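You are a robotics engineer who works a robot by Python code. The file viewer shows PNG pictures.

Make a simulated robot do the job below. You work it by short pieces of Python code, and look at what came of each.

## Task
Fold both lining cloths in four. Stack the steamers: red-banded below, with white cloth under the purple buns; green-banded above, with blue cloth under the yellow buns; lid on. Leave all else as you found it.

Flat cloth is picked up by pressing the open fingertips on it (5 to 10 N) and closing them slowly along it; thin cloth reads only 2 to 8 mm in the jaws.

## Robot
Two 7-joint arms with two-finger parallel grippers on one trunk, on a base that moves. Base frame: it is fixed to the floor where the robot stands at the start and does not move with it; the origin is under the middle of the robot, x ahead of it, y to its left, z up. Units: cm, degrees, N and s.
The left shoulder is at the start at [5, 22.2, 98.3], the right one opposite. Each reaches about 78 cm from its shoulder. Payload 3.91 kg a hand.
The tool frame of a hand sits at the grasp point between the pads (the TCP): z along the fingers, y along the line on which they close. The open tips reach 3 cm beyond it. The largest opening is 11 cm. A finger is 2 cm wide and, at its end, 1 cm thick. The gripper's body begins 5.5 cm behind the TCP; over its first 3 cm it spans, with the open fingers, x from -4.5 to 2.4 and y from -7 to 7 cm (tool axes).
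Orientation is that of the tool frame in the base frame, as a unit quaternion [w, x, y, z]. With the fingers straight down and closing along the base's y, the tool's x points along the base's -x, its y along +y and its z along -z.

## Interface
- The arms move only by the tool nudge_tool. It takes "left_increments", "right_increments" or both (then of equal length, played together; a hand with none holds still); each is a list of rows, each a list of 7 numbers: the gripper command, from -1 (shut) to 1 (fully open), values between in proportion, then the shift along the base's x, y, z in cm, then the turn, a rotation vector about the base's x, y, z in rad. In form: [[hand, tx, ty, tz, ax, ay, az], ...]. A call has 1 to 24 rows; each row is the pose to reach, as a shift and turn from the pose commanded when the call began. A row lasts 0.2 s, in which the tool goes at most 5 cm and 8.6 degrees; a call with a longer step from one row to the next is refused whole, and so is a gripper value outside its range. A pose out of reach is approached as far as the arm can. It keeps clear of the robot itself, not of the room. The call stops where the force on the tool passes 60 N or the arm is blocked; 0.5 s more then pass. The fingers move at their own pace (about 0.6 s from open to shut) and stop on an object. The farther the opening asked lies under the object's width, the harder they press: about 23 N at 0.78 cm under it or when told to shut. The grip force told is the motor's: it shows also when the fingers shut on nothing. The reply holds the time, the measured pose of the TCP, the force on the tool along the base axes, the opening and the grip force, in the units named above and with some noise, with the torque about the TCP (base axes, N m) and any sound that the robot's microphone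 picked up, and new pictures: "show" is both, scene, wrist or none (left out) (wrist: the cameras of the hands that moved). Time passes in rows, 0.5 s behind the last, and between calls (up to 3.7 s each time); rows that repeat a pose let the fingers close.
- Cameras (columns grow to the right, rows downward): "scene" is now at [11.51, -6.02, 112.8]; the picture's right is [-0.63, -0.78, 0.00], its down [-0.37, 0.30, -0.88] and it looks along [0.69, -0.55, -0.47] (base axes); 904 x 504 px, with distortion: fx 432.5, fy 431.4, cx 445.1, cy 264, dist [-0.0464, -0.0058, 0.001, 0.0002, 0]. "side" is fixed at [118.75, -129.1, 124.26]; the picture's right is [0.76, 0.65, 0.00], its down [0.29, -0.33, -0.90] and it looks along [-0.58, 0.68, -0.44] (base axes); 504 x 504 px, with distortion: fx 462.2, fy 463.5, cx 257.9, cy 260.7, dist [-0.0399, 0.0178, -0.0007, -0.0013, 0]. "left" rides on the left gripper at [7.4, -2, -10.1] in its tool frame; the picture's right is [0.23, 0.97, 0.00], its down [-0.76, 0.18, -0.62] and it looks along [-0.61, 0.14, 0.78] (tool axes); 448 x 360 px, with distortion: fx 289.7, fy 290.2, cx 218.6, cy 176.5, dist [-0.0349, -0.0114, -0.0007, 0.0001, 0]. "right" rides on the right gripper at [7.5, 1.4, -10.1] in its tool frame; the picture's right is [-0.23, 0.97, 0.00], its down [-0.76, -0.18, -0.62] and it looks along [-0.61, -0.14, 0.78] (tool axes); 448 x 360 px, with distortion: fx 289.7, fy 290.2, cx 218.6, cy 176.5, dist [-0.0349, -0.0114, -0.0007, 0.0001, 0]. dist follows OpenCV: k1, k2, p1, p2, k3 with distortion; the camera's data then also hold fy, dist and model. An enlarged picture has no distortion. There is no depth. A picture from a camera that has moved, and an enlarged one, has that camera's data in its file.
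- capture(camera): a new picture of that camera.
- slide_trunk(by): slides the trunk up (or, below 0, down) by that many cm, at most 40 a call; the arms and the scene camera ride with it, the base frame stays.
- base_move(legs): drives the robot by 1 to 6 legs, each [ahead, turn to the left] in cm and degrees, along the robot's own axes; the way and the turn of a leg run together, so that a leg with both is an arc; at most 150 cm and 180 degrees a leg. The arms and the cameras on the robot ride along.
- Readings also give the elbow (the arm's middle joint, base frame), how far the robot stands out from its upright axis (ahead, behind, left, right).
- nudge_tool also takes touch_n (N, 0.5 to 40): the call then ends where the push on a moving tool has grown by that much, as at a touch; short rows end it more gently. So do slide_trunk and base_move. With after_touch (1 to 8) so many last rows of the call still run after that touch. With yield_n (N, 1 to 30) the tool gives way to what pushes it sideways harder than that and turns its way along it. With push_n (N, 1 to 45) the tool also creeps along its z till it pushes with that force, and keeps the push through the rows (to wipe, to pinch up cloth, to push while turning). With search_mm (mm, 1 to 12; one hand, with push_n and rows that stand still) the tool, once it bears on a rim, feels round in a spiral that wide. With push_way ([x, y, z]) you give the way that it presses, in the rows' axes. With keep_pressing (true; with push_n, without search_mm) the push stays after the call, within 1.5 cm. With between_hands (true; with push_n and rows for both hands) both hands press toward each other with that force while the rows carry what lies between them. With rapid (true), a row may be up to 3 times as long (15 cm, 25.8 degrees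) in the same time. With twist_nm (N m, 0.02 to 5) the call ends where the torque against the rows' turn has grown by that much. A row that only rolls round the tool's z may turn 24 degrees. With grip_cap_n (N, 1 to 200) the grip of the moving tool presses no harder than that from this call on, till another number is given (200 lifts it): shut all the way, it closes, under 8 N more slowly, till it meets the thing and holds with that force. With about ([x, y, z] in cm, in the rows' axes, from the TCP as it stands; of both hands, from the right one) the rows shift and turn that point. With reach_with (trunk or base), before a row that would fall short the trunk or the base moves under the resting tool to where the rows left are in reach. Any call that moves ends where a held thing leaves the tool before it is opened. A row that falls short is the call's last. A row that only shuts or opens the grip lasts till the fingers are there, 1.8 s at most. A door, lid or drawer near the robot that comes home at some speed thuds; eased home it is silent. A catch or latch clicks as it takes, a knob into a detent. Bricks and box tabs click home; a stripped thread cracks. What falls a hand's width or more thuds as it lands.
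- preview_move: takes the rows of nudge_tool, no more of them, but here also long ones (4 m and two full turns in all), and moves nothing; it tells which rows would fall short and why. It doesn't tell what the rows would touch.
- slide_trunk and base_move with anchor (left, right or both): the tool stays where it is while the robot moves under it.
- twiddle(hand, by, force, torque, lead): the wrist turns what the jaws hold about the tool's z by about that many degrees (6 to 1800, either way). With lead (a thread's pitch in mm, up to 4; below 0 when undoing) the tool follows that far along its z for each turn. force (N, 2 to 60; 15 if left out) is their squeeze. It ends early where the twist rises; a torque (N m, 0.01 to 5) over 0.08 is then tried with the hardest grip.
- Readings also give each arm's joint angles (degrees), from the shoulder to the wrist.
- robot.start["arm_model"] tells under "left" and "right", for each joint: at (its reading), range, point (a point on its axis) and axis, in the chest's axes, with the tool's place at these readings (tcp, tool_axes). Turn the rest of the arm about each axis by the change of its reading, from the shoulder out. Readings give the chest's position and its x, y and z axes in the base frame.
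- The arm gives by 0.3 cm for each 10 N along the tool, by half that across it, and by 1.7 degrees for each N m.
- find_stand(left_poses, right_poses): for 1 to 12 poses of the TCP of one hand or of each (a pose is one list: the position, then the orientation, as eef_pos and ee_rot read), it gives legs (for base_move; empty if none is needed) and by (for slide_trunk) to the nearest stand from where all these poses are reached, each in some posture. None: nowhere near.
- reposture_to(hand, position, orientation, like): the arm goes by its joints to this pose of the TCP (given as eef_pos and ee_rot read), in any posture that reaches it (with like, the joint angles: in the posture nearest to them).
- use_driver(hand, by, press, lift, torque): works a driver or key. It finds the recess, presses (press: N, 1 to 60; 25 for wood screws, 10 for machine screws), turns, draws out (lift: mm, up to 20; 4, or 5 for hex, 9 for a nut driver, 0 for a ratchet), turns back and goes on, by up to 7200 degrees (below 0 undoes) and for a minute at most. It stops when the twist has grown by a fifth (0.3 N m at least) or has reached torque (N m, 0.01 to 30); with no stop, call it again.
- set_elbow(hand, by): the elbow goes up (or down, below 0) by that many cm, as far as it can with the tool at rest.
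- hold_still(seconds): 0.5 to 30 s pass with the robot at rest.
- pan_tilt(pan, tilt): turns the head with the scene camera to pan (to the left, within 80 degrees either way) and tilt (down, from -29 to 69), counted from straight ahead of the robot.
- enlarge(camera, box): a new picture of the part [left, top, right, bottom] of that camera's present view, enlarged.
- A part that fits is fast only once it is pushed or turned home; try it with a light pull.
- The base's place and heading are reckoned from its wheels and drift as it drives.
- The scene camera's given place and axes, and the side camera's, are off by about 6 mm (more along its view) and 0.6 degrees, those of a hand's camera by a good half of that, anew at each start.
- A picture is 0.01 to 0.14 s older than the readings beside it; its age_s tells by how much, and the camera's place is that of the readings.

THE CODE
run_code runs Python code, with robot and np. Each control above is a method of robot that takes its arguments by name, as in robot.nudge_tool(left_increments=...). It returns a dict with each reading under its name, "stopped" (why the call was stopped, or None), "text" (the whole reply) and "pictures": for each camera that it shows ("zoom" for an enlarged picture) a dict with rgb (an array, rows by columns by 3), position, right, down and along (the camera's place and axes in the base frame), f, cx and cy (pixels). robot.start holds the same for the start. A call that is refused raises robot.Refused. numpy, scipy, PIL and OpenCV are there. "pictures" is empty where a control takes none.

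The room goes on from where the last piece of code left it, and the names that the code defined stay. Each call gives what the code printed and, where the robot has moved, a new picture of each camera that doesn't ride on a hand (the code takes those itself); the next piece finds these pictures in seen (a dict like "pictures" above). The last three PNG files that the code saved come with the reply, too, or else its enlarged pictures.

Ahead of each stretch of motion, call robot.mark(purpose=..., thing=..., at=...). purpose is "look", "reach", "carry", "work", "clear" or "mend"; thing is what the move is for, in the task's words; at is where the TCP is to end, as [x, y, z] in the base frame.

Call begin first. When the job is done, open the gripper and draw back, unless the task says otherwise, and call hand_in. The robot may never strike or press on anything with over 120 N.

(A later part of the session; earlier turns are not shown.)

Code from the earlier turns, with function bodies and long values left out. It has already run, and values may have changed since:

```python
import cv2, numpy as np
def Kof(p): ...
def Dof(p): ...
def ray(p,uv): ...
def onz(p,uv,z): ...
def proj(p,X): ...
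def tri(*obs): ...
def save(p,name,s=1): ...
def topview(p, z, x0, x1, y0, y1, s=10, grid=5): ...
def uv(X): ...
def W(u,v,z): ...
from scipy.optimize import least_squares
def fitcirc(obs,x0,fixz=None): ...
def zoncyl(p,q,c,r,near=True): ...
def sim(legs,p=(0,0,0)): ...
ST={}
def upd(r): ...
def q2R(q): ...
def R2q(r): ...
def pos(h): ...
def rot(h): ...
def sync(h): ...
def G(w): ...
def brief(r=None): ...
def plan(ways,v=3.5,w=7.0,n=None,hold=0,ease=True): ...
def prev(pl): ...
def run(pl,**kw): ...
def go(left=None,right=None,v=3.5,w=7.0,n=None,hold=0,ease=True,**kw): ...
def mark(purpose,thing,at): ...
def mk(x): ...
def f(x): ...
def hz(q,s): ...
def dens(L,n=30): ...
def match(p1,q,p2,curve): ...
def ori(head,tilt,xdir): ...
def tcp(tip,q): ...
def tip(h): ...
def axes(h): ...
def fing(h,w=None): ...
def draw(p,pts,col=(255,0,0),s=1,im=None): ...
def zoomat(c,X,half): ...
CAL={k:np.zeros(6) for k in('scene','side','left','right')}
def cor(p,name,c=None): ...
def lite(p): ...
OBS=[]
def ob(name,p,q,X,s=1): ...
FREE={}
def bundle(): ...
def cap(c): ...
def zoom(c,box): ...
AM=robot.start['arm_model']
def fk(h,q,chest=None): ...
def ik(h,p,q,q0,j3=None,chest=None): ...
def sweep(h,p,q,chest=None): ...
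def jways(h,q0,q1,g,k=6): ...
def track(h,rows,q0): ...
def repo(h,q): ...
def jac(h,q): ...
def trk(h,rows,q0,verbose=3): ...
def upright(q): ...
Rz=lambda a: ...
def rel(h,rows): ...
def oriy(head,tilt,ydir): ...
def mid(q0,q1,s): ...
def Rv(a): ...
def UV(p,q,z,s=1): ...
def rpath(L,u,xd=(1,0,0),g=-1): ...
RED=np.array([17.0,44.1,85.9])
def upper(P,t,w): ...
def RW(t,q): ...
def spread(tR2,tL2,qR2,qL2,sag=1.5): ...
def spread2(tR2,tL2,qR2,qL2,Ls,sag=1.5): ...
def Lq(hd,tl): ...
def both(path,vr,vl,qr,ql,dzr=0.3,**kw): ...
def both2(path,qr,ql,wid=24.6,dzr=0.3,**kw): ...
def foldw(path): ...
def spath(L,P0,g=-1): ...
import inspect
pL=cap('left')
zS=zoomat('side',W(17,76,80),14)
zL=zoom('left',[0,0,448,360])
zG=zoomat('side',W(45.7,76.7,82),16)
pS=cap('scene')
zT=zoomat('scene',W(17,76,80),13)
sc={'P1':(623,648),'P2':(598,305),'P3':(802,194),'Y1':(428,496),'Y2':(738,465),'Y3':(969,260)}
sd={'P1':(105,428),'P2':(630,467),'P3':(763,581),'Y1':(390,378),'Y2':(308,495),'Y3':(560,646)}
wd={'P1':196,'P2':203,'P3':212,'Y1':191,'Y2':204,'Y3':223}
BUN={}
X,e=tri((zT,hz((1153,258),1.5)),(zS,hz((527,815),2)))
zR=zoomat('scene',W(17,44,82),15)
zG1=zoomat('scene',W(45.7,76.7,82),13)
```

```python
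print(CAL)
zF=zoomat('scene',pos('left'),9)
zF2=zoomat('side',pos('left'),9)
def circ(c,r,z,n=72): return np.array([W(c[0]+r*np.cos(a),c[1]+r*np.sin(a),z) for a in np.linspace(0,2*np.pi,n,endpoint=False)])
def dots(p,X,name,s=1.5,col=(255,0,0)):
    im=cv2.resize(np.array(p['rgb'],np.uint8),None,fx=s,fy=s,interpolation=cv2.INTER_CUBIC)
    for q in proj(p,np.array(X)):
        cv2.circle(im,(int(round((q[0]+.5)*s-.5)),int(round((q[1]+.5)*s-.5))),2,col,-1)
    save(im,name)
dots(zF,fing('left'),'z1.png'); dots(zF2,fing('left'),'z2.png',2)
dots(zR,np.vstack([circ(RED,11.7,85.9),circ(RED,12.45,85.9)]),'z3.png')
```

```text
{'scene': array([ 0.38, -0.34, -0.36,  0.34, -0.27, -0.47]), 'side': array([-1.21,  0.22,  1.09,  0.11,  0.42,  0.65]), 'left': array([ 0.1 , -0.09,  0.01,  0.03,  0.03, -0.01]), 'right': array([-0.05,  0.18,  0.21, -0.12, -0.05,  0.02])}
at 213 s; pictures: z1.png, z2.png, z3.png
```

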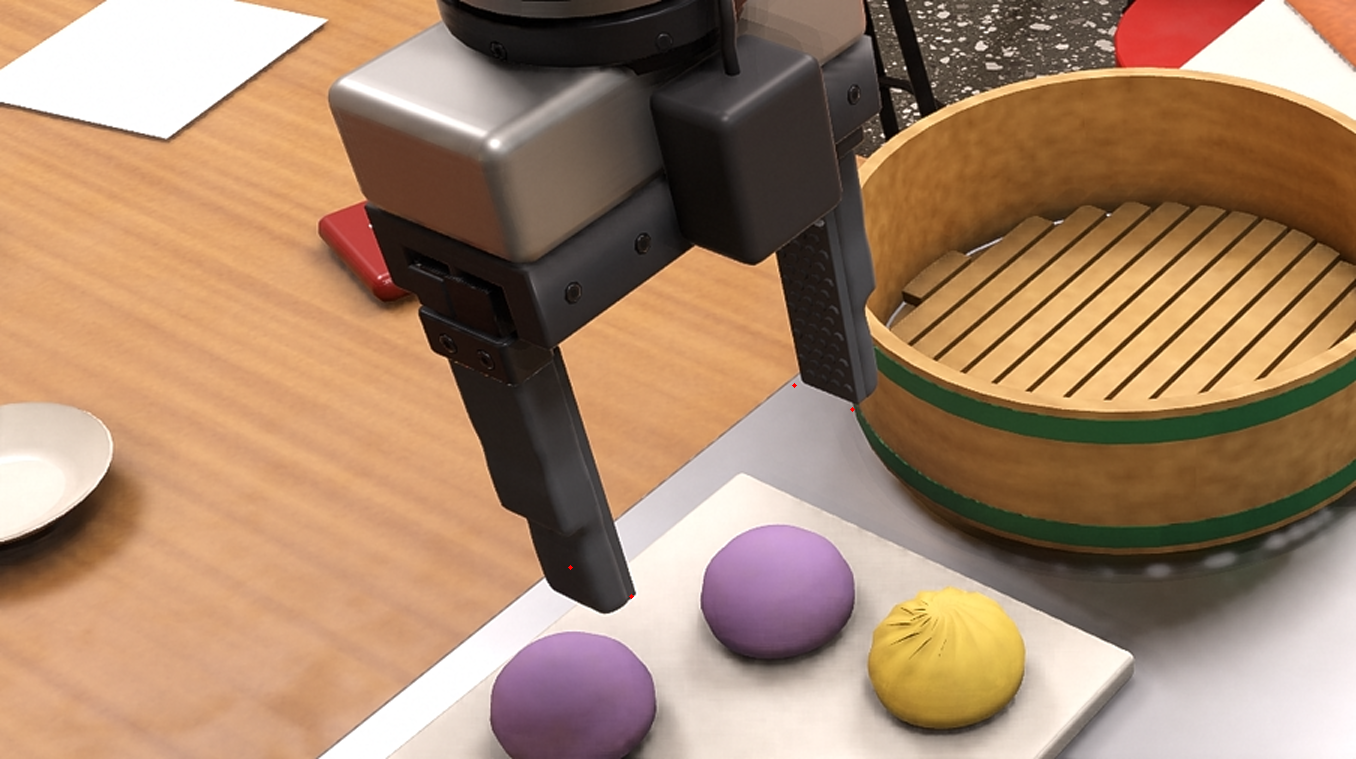

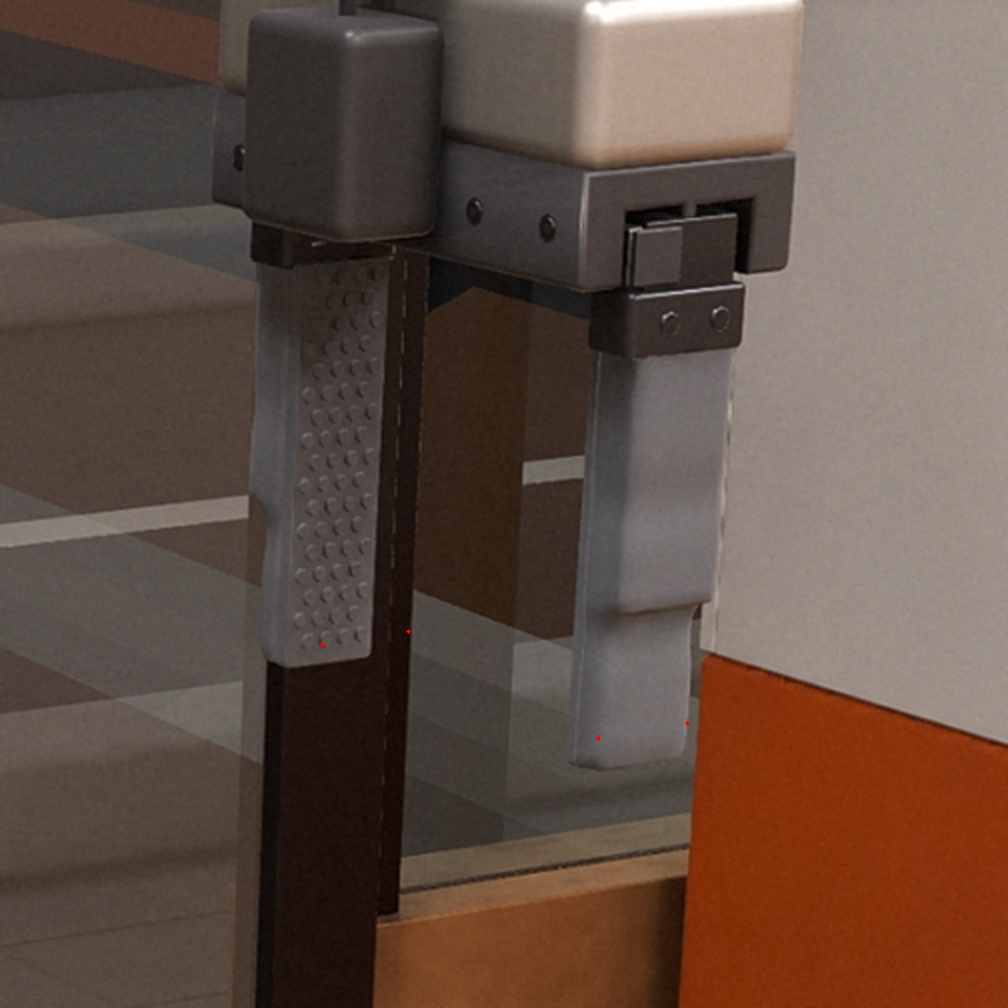

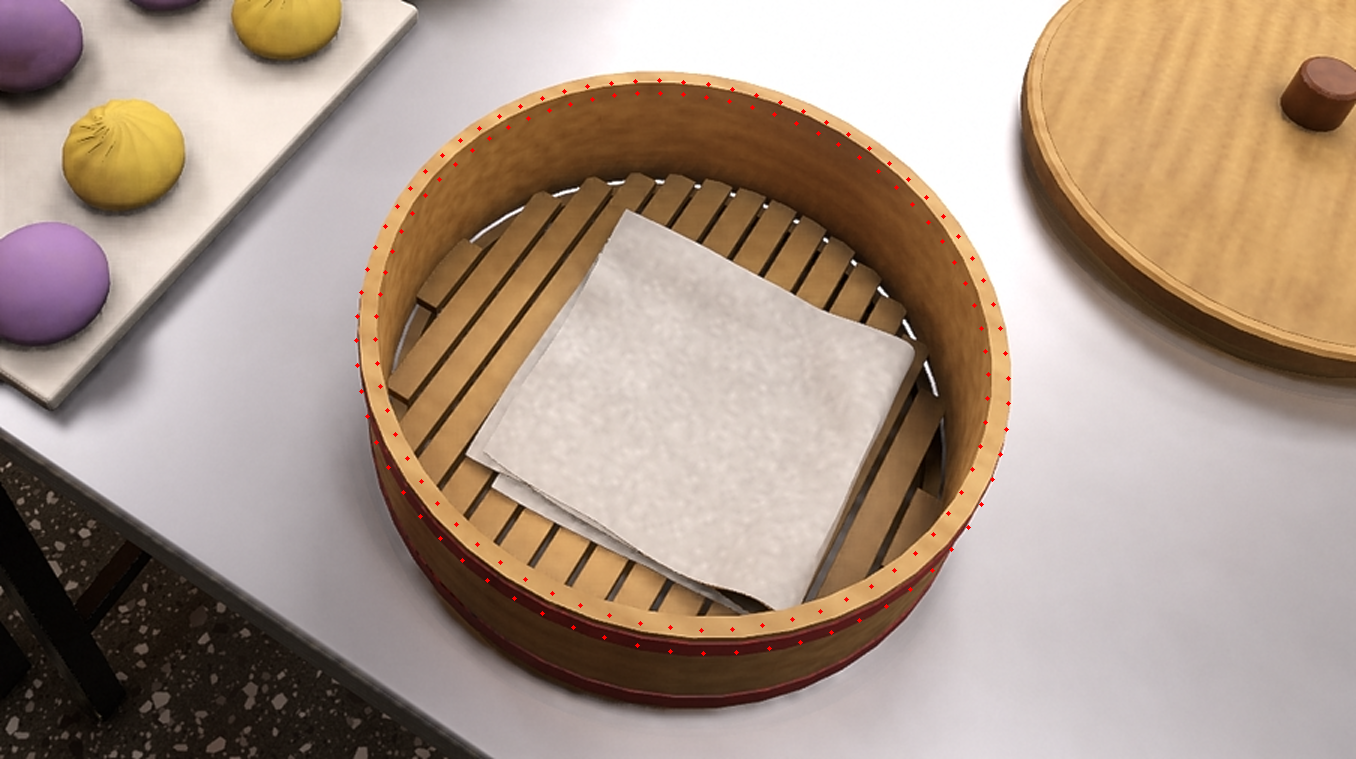

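```python
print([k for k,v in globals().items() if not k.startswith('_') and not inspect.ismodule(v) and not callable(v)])
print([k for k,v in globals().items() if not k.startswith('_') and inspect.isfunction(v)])
zRs=zoomat('side',W(17,44,82),15)
dots(zRs,np.vstack([circ(RED,11.7,85.9),circ(RED,12.45,85.9)]),'z1.png',2)
zLid=zoomat('side',W(44.3,24.1,82),15); save(zLid,'z2.png',2)
zLid1=zoomat('scene',W(44.3,24.1,82),12); save(zLid1,'z3.png',1.5)
```

```text
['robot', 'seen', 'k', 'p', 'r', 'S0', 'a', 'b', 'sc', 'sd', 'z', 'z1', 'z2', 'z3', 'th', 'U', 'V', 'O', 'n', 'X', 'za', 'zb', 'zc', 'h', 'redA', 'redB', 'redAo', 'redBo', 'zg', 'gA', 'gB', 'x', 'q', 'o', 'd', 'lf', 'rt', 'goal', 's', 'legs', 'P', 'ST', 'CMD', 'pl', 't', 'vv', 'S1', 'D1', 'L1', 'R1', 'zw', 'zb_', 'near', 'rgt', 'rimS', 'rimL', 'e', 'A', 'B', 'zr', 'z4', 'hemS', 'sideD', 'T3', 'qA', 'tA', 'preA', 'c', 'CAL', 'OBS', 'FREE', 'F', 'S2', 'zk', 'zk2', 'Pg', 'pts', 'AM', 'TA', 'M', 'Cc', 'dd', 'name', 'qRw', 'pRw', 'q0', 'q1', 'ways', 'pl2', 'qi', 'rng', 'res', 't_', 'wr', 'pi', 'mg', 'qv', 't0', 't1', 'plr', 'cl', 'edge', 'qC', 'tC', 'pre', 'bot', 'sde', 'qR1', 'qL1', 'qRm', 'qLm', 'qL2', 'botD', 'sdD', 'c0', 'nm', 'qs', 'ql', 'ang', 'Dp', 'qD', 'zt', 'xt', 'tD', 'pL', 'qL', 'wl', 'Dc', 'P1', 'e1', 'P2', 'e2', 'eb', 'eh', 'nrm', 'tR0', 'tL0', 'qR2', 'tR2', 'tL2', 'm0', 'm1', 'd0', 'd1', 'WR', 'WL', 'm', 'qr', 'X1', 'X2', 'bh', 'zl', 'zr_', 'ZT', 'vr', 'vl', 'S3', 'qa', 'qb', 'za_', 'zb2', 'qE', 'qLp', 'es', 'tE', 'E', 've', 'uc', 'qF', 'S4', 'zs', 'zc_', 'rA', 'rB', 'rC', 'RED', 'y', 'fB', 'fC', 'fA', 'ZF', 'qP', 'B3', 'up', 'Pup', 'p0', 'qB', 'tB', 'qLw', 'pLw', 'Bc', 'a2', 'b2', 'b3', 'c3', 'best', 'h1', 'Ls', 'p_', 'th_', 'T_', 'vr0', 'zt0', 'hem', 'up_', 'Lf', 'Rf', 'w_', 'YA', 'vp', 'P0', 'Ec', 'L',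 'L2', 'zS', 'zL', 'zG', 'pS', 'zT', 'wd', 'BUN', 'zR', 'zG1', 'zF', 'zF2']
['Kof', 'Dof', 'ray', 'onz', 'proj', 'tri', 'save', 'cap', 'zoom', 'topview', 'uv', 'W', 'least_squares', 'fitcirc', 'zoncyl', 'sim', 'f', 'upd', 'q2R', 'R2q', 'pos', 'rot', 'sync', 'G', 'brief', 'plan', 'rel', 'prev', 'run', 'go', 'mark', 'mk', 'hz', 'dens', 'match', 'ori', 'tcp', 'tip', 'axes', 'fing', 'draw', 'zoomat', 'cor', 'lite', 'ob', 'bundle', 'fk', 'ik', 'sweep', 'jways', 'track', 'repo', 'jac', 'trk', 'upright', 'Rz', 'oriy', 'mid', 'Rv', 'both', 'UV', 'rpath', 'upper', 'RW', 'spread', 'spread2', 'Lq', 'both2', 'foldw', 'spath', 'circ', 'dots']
at 213 s; pictures: z1.png, z2.png, z3.png
```

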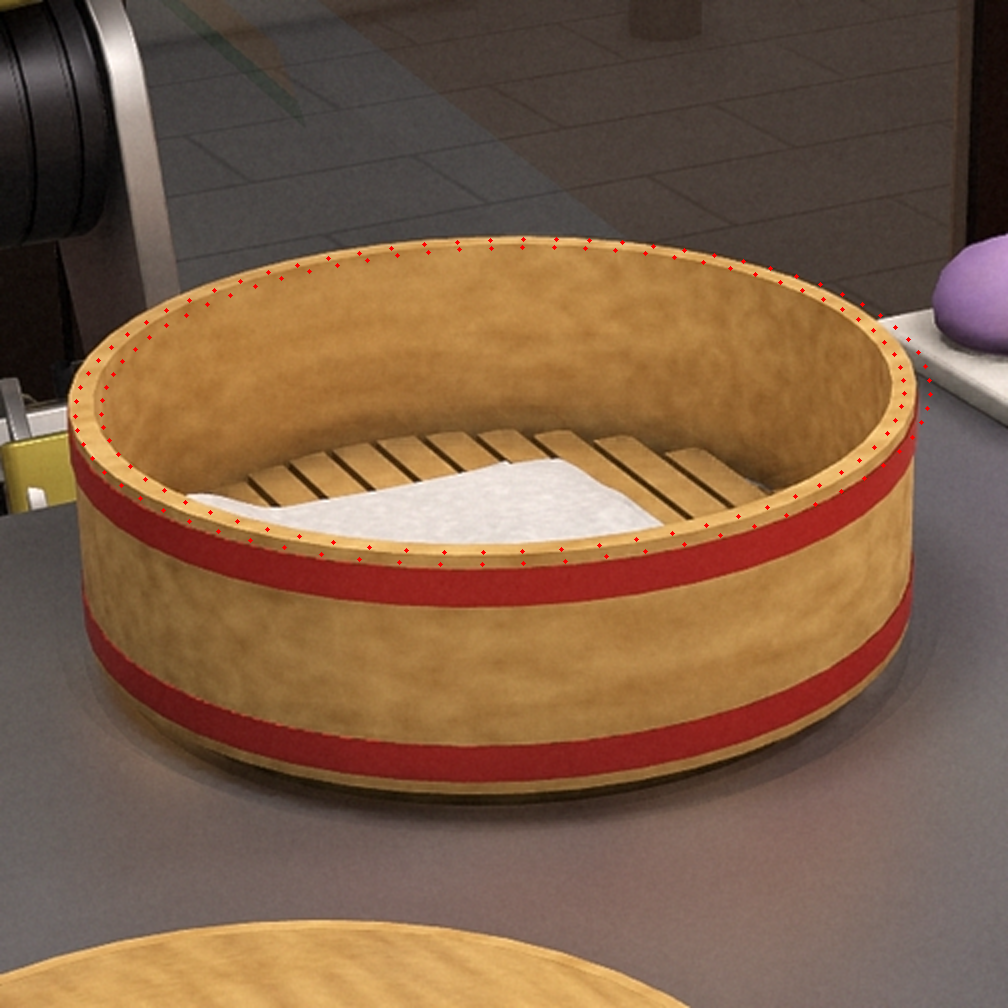

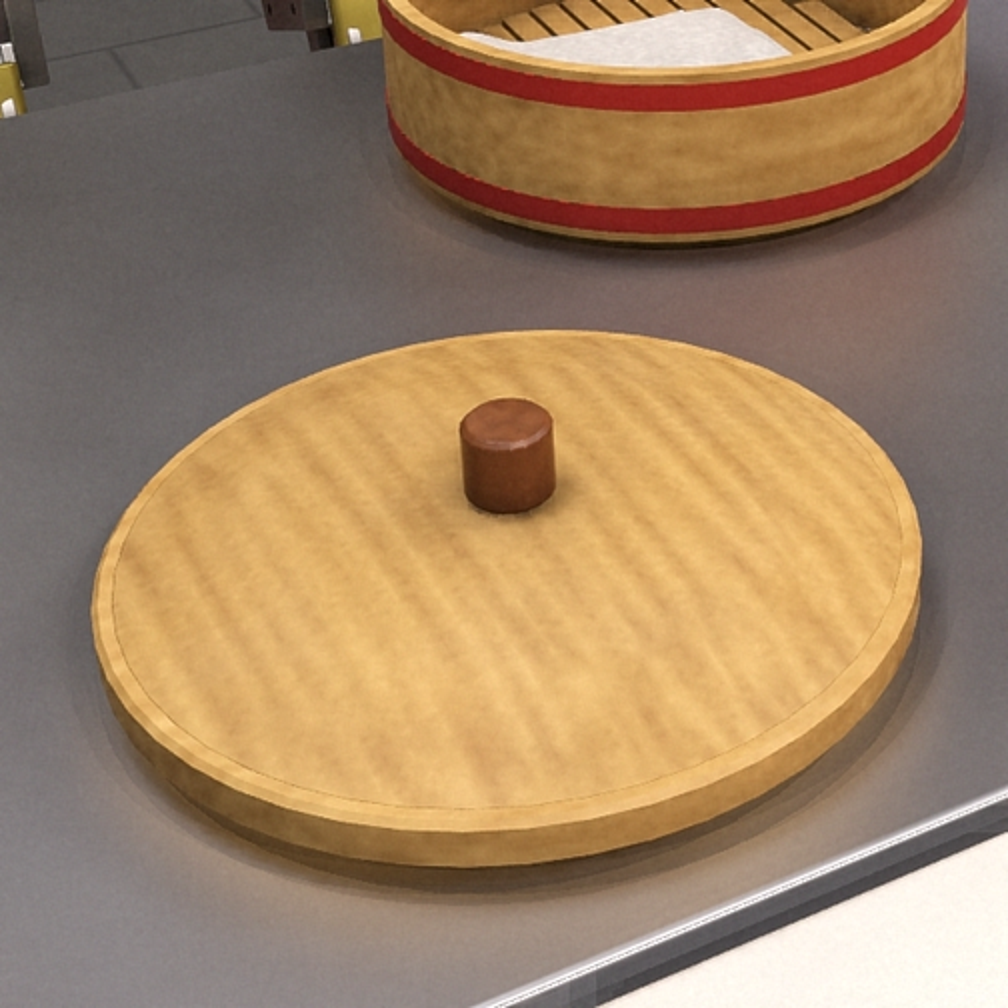

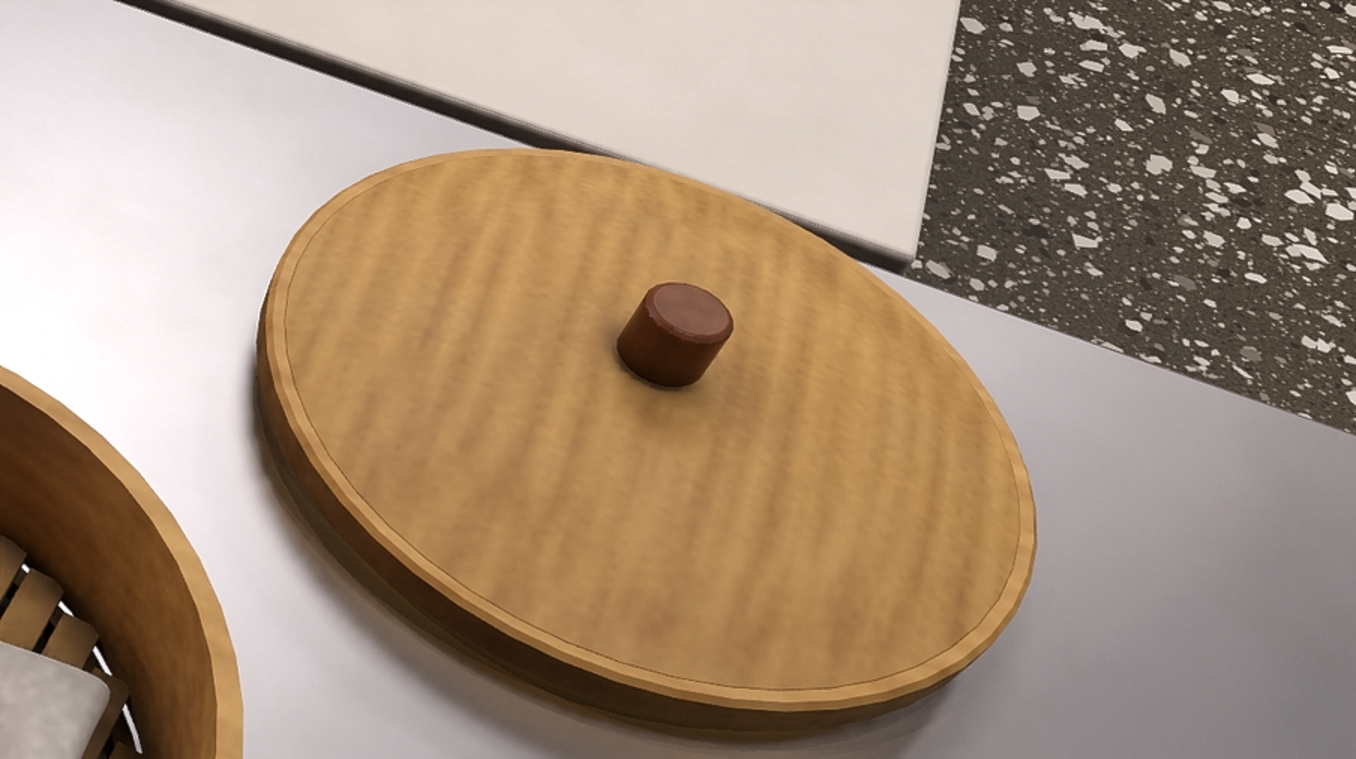

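```python
print(len(OBS),FREE if len(str(FREE))<600 else list(FREE))
for o in OBS: print([ (type(a).__name__ if isinstance(a,dict) else a) for a in o])
zFr=zoomat('side',pos('right'),7); dots(zFr,fing('right'),'z1.png',2)
```

```text
27 {'A': array([ 37.01, -84.53,  82.47]), 'B': array([ 34.75, -81.03,  78.22]), 'C': array([ 31.24, -97.78,  78.84]), 'bl1': array([ 43.35, -95.85,  78.02]), 'knob': array([ 72.07, -90.42,  84.89])}
['side', 'dict', (322.75, 89.25), array([ 36.63, -83.21,  86.67])]
['side', 'dict', (403.75, 159.75), array([ 35.94, -80.46,  83.19])]
['side', 'dict', (422.25, 167.25), array([ 37.84, -80.89,  83.63])]
['scene', 'dict', (319.1666666666667, 365.1666666666667), array([ 35.94, -80.46,  83.19])]
['left', 'dict', (182.5, 107.7), array([ 34.72, -82.78,  86.24])]
['left', 'dict', (263.7, 126.1), array([ 35.94, -80.46,  83.19])]
['left', 'dict', (252.5, 157.3), array([ 37.84, -80.89,  83.63])]
['side', 'dict', (316.25, 229.25), 'A']
['scene', 'dict', (290.5, 247.16666666666666), 'A']
['left', 'dict', (225.3, 116.1), 'A']
['side', 'dict', (387.75, 289.75), 'B']
['scene', 'dict', (262.5, 444.5), 'B']
['scene', 'dict', (365.8333333333333, 449.8333333333333), 'B']
['left', 'dict', (316.5, 76.1), 'B']
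['side', 'dict', (34.75, 312.25), 'C']
['right', 'dict', (39.75, 160.25), 'C']
['scene', 'dict', (767.8333333333334, 200.5), 'C']
['scene', 'dict', (694.5, 404.5), 'bl1']
['left', 'dict', (6.0625, 12.3125), 'bl1']
['scene', 'dict', (481.1666666666667, 61.166666666666664), 'bl1']
['scene', 'dict', (426.0, 177.0), 'knob']
['side', 'dict', (247.0, 201.0), 'knob']
['scene', 'dict', (127.57692307692307, 236.03846153846152), 'f1']
['left', 'dict', (347.3125, 92.3125), 'f1']
['side', 'dict', (464.22222222222223, 259.22222222222223), 'f1']
['scene', 'dict', (376.03846153846155, 67.57692307692308), 'bl2']
['left', 'dict', (294.8125, 208.5625), 'bl2']
at 213 s; pictures: z1.png
```

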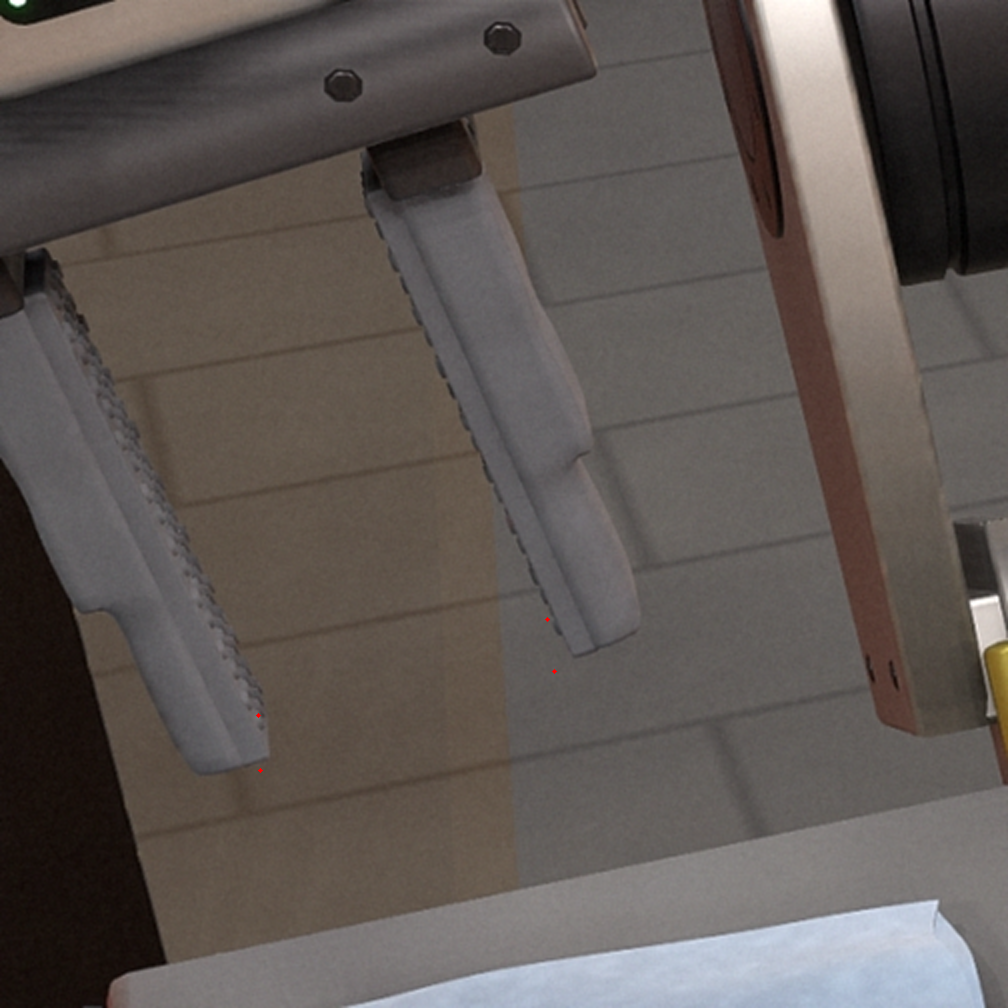

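```python
def addf(nm,p,h,qs,s):
    Fg=fing(h,ST[h+'_gripper_width']+0.25); pr=proj(p,Fg)
    for q,off in qs:
        i=np.argmin(np.linalg.norm(pr-np.array(hz((q[0]+off[0],q[1]+off[1]),s)),axis=1)); ob(nm,p,q,Fg[i],s)
addf('scene',zF,'left',[((634,597),(0,0)),((801,383),(0,0)),((859,404),(0,0))],1.5)
addf('side',zF2,'left',[((283,668),(35,-24)),((370,657),(35,-24)),((570,763),(35,-24))],2)
addf('side',zFr,'right',[((270,757),(-10,14)),((575,657),(-15,14))],2)
for i,(a,b) in enumerate([((405,434),(392,308)),((726,404),(310,417)),((962,205),(563,560))]):
    ob('scene',zT,a,'yt%d'%i,1.5); ob('side',zS,b,'yt%d'%i,2)
for k in sc:
    ob('scene',zT,sc[k],k,1.5); ob('side',zS,sd[k],k,2)
ob('left',pL,(678,59),'Y3',2); ob('left',pL,(690,62),'yt2',2)
ob('scene',zT,(1153,258),'tc',1.5); ob('side',zS,(527,815),'tc',2); ob('left',pL,(704,164),'tc',2)
ob('scene',zR,(51,403),'tc2',1.5); ob('left',pL,(221,31),'tc2',2)
ob('scene',zLid1,(689,310),'knob',1.5); ob('side',zLid,(506,421),'knob',2)
ob('scene',zR,(627,210),'wc',1.5); ob('left',pL,(499,375),'wc',2)
src=inspect.getsource(bundle).replace("'side':[1,1,1.2,.6,.6,.6]","'side':[2,2,3,1.2,1.2,1.2]")
exec(src); bundle()
```

```text
scene [ 0.49 -0.37 -0.6   0.21 -0.49 -0.34]
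side [-1.11  0.92 -0.36  0.52  0.63  0.53]
left [ 0.11 -0.12 -0.07 -0.16  0.06  0.15]
right [-0.14  0.15  0.26 -0.11 -0.1  -0.01]
A [ 9.38 17.85 82.41]
B [ 6.03 20.45 78.15]
C [ 8.38  3.33 78.63]
P1 [ 7.15 70.03 80.7 ]
P2 [17.49 81.17 80.65]
P3 [25.76 78.61 80.61]
Y1 [ 8.19 79.8  80.73]
Y2 [14.52 71.86 80.67]
Y3 [26.31 71.06 80.57]
bl1 [19.09  9.39 78.02]
bl2 [19.66  9.17 77.35]
f1 [15.35 25.22 78.44]
knob [44.81 24.19 84.69]
tc [31.13 66.1  78.96]
tc2 [ 3.49 66.64 78.82]
wc [23.52 49.52 81.31]
yt0 [ 8.46 79.72 83.33]
yt1 [14.8  71.75 83.31]
yt2 [26.17 71.13 82.97]
res [0.1  0.1  0.06 0.14 0.09 0.09 0.11 0.02 0.03 0.03 0.02 0.02 0.08 0.1
 0.08 0.03 0.06 0.03 0.01 0.03 0.07 0.02 0.12 0.15 0.05 0.1  0.1  0.03
 0.04 0.04 0.06 0.02 0.09 0.06 0.02 0.21 0.23 0.18 0.18 0.36 0.07 0.07
 0.07 0.07 0.07 0.03 0.03 0.11 0.11 0.07 0.07 0.05 0.03 0.03 0.3  0.07
 0.05 0.04 0.02 0.02 0.05 0.01 0.06 0.06]
at 213 s; pictures: none, as the robot has not moved
```

```python
def recor(p,nm):
    q=cor(p['raw'],nm); q['raw']=p['raw']; return q
zR=recor(zR,'scene'); zRs=recor(zRs,'side'); zG1=recor(zG1,'scene'); zG=recor(zG,'side'); pL=recor(pL,'left'); zT=recor(zT,'scene')
for k in BUN: BUN[k]=uv(FREE[k])
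from scipy.ndimage import map_coordinates
def edgepts(p,c,r,z,angs,rng=0.45,sign=None):
    im=cv2.GaussianBlur(np.array(p['rgb'],'f4'),(0,0),0.8); out=[]
    for a in np.radians(angs):
        rr=np.linspace(r-rng,r+rng,41); P=np.array([W(c[0]+x*np.cos(a),c[1]+x*np.sin(a),z) for x in rr]); q=proj(p,P)
        if q.min()<2 or q[:,0].max()>im.shape[1]-3 or q[:,1].max()>im.shape[0]-3: continue
        s=np.stack([map_coordinates(im[...,i],[q[:,1],q[:,0]],order=1) for i in range(3)],1)
        d=np.gradient(s,axis=0); g=np.linalg.norm(d,axis=1) if sign is None else sign*d.sum(1)
        i=np.argmax(g)
        if 0<i<40: out.append(q[i])
    return out
def fitrim(obs,x0):
    def f(x): return np.array([np.linalg.norm(uv_(onz(p,q,x[2]))[:2]-x[:2])-x[3] for p,qs in obs for q in qs])
    s=least_squares(f,x0,loss='soft_l1',f_scale=0.05); return s.x,np.median(np.abs(s.fun))
def uv_(X): 
    d=np.array(X)-W(0,0,0); return np.array([d@(W(1,0,0)-W(0,0,0)),d@(W(0,1,0)-W(0,0,0)),X[2]])
def rimfit(ps,x,it=3,rng=0.7):
    for i in range(it):
        obs=[(p,edgepts(p,x,x[3],x[2],np.arange(0,360,6),rng if i==0 else 0.35,+1)) for p in ps]
        x,e=fitrim(obs,x)
    return x,e
xr,e=rimfit([zR,zRs],np.array([17.2,44.3,85.9,11.7])); print('red',xr,e)
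xg,e=rimfit([zG1,zG],np.array([45.9,77.2,85.9,11.7]),rng=1.0); print('green',xg,e)
dots(zR,np.vstack([circ(xr,xr[3],xr[2]),circ(xr,xr[3]+.8,xr[2])]),'z1.png')
dots(zG1,np.vstack([circ(xg,xg[3],xg[2]),circ(xg,xg[3]+.8,xg[2])]),'z2.png')
dots(zG,np.vstack([circ(xg,xg[3],xg[2]),circ(xg,xg[3]+.8,xg[2])]),'z3.png',2)
for q,z_ in[((627,210),81.2),((915,347),81.2),((790,620),80.6),((484,452),80.4),((467,455),80),((493,487),79.7)]: print(UV(zR,q,z_,1.5))
print(AM['left']['range'])
```

```text
red [17.21 44.21 86.05 11.78] 0.031123678717969838
green [46.23 76.21 85.89 11.84] 0.07757257418527441
[23.66 49.55 81.2 ]
[23.66 35.87 81.2 ]
[10.66 35.89 80.6 ]
[10.55 49.15 80.4 ]
[10.24 49.78 80.  ]
[ 9.74 48.23 79.7 ]
[[-66.0, 170.0], [-23.0, 147.0], [-147.0, 147.0], [2.0, 144.0], [-164.0, 164.0], [-115.0, 115.0], [-172.0, 172.0]]
at 213 s; pictures: z1.png, z2.png, z3.png
```

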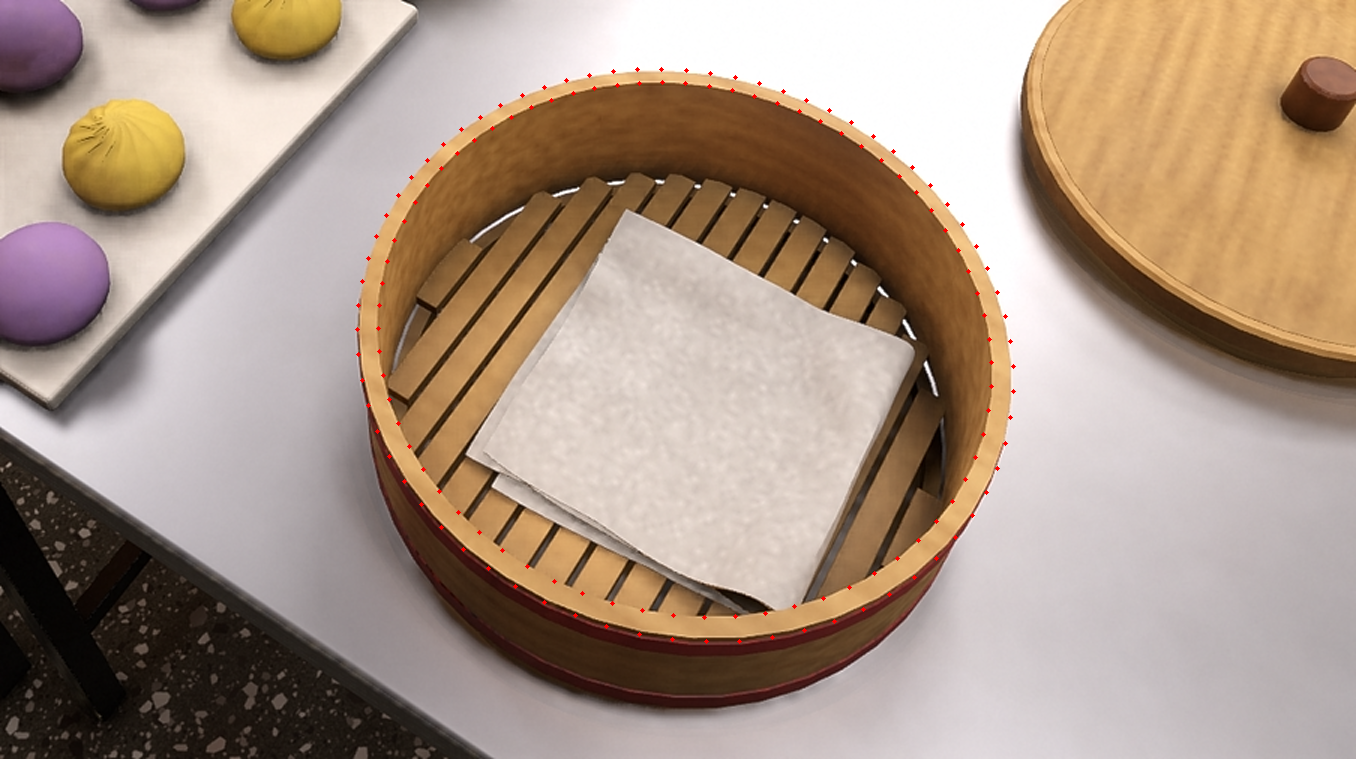

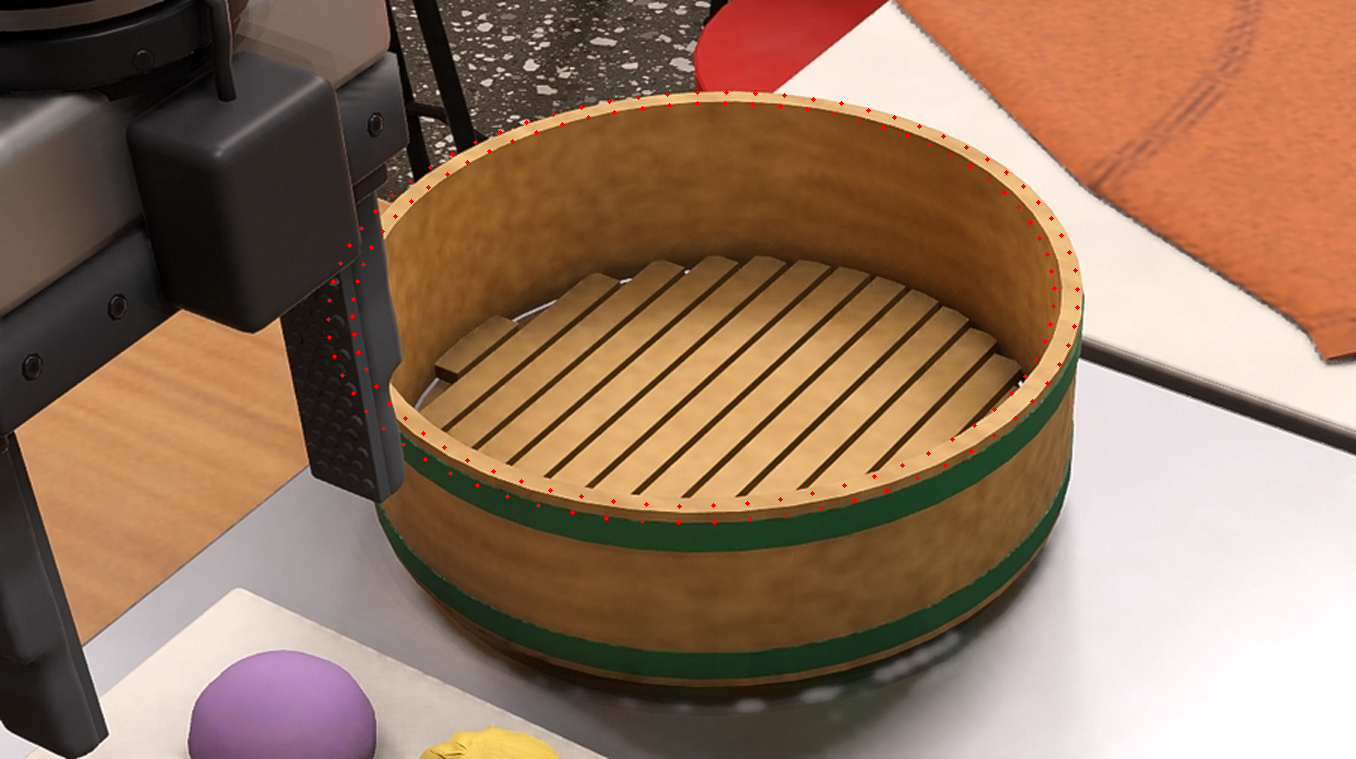

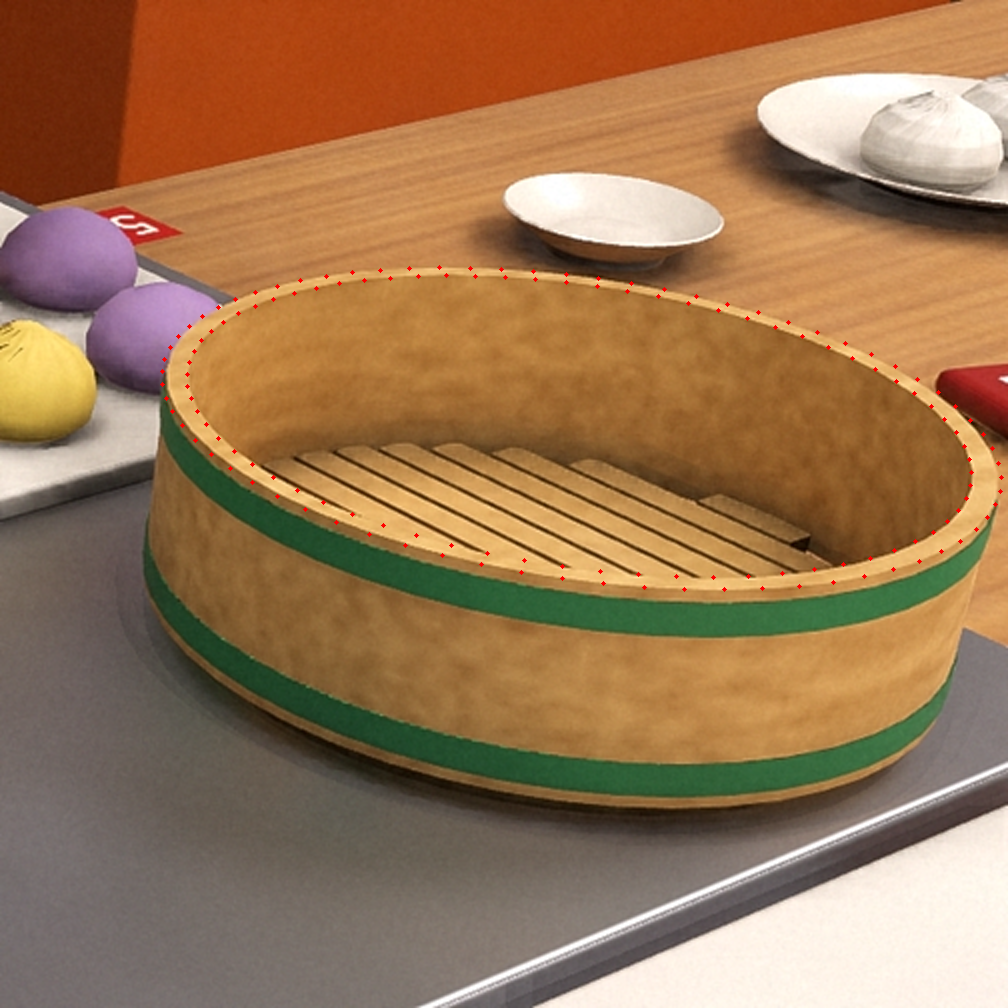

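```python
RED=np.array([17.21,44.21,86.0])
def qy(psi): a=np.radians(psi); return ori(0,0,(np.cos(a),np.sin(a),0))
def wp(u,v,z,psi,g=None): return (tcp((u,v,z),qy(psi)),qy(psi),g)
ZB=79.55
b=BUN['P2']
L=[wp(b[0],b[1]-0.8,88,80,G(7.6)),wp(b[0],b[1],84.5,80,G(7.6)),wp(b[0],b[1],ZB,80)]
pl=plan({'left':L},v=[3.8,2.6,1.8]); t=prev(pl); print(t[:300]); print(trk('left',pl['left'],ST['left_joint angles'],4))
if 'every row' in t:
    mark('reach','purple bun',L[-1][0]); r=run(pl); brief(r)
    p=cap('left'); save(p,'l.png',2)
    z=zoomat('scene',W(*b),8); save(z,'z1.png',1)
```

```text
every row is in reach
3 [ 110.   82. -124.   97.   91.  -75.  -82.] [-10.  83. 121.]
7 [  97.   76. -130.   83.   96.  -58.  -93.] [ -7.  82. 120.]
10 [  91.   72. -131.   79.   99.  -51.  -95.] [ -5.  81. 119.]
(array([  91.  ,   71.63, -130.64,   79.12,   99.3 ,  -51.24,  -94.65]), np.float64(16.36304721248524))
left uvz [17.56 81.15 82.65] F [-0.7, -0.8, -2.9] w 7.58 gf 0.1 J [84.0, 73.1, -120.5, 78.9, 96.3, -54.2, -94.7] elb [ -6.  82. 118.]
right uvz [11.57  4.49 89.39] F [1.1, 0.6, -0.3] w 4.02 gf 0.0 J [80.7, 71.7, -105.6, 120.8, -99.8, 62.5, 53.3] elb [ -7. -19. 118.]
stopped None clock 215.1
  > left joints allow a turn about the tool's z of: [70.0, -270.0]
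at 215 s; pictures: scene, side, l.png, z1.png
```

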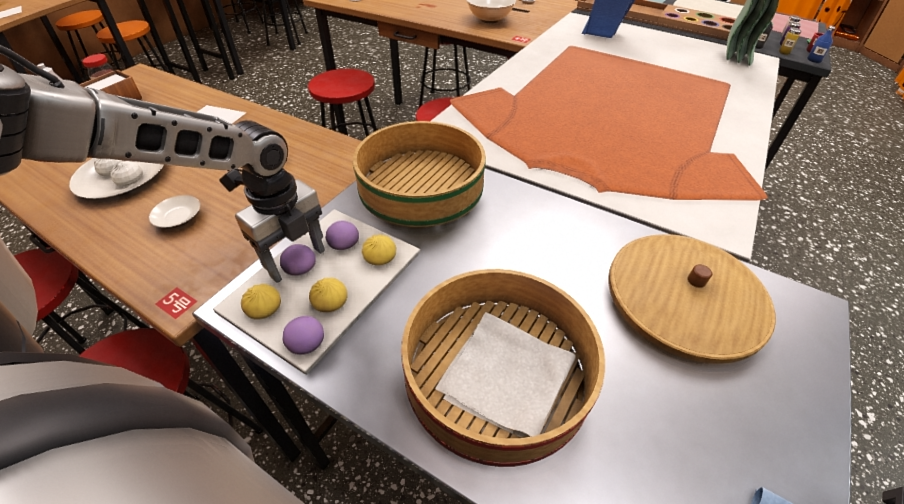

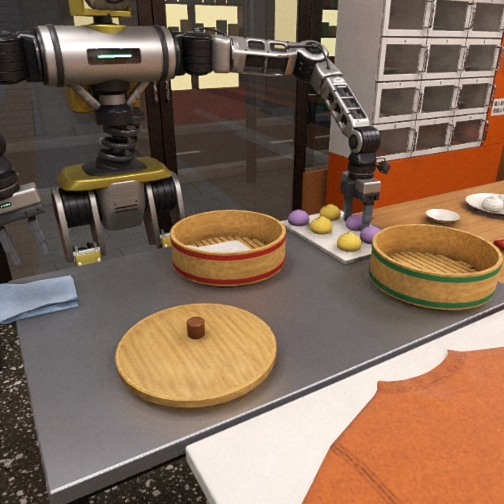

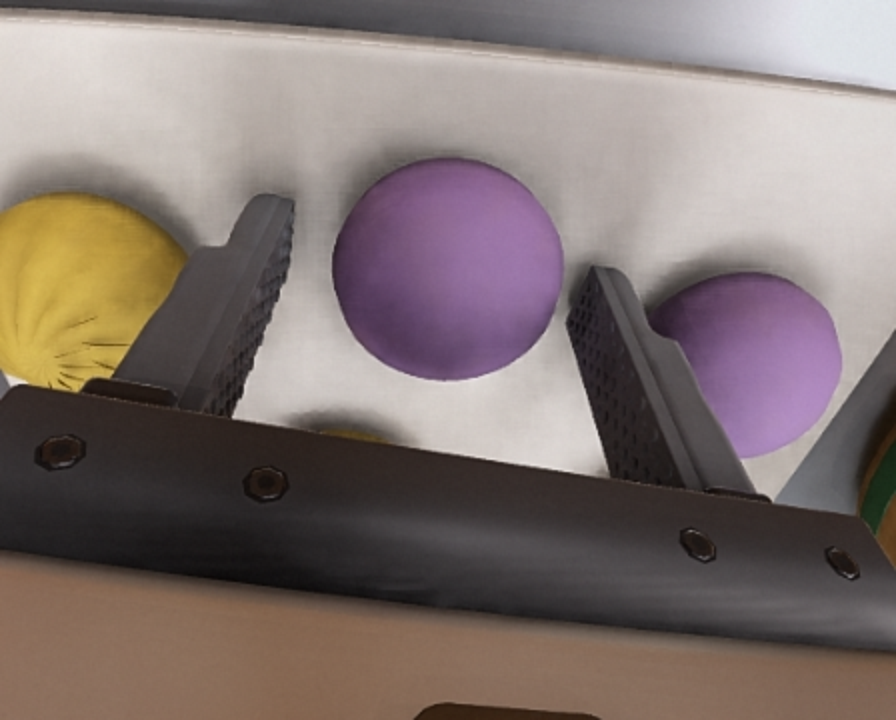

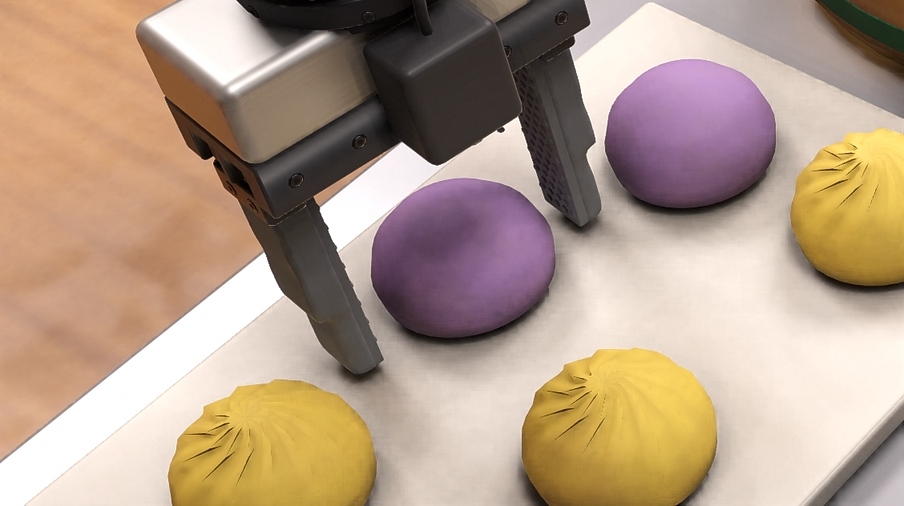

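```python
print('bun by hand cam',UV(p,(448,268),80.7,2))
PL={'P2':(20.4,40.4),'P1':(13.8,40.4),'P3':(17.1,46.1)}
r=go(left=[(None,None,-1)],n=1,hold=1,ease=False,grip_cap_n=6)
print('w',ST['left_gripper_width'],ST['left_gripper_force'])
if 5.0<ST['left_gripper_width']<6.0:
    t_=PL['P2']
    L=[wp(b[0],b[1]-0.3,84.5,80),wp(18.2,73,89.5,77),wp(19.4,57,91,70),wp(t_[0],t_[1]+1.2,87.5,62),wp(t_[0],t_[1],82.6,60)]
    pl=plan({'left':L},v=[2.2,3.6,4,3.6,2]); t=prev(pl); print(t[:300]); print(trk('left',pl['left'],ST['left_joint angles'],5))
    if 'every row' in t:
        mark('carry','purple bun',tcp((t_[0],t_[1],80.8),qy(60))); r=run(pl); brief(r)
        p=cap('left'); save(p,'l.png',2)
        z=zoomat('scene',W(t_[0],t_[1],82),9); save(z,'z1.png',1.5)
        z2=zoomat('side',W(t_[0],t_[1],84),9); save(z2,'z2.png',1.5)
```

```text
bun by hand cam [17.67 81.82 80.7 ]
w 5.18 4.1
every row is in reach
4 [  97.   79. -117.   96.   89.  -70.  -84.] [ -8.  82. 120.]
9 [  97.   58. -114.  110.   88.  -72.  -57.] [  1.  78. 122.]
14 [  90.   30. -112.  100.   86.  -69.  -46.] [ 10.  66. 120.]
17 [  85.   26. -114.   95.   82.  -65.  -47.] [ 11.  65. 117.]
(array([  84.87,   25.97, -113.79,   95.03,   82.47,  -64.61,  -47.02]), np.float64(26.589044951823993))
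left uvz [20.45 40.37 85.65] F [-1.1, -1.0, -3.1] w 4.82 gf 3.6 J [84.8, 26.0, -113.4, 94.9, 82.7, -64.9, -47.5] elb [ 11.  65. 117.]
right uvz [11.58  4.5  89.41] F [0.9, 0.2, -0.7] w 4.02 gf 0.0 J [80.9, 71.7, -105.7, 120.9, -99.7, 62.6, 53.3] elb [ -7. -19. 118.]
stopped None clock 221.5
  > left joints allow a turn about the tool's z of: [120.0, -220.0]
at 222 s; pictures: scene, side, l.png, z1.png, z2.png
```

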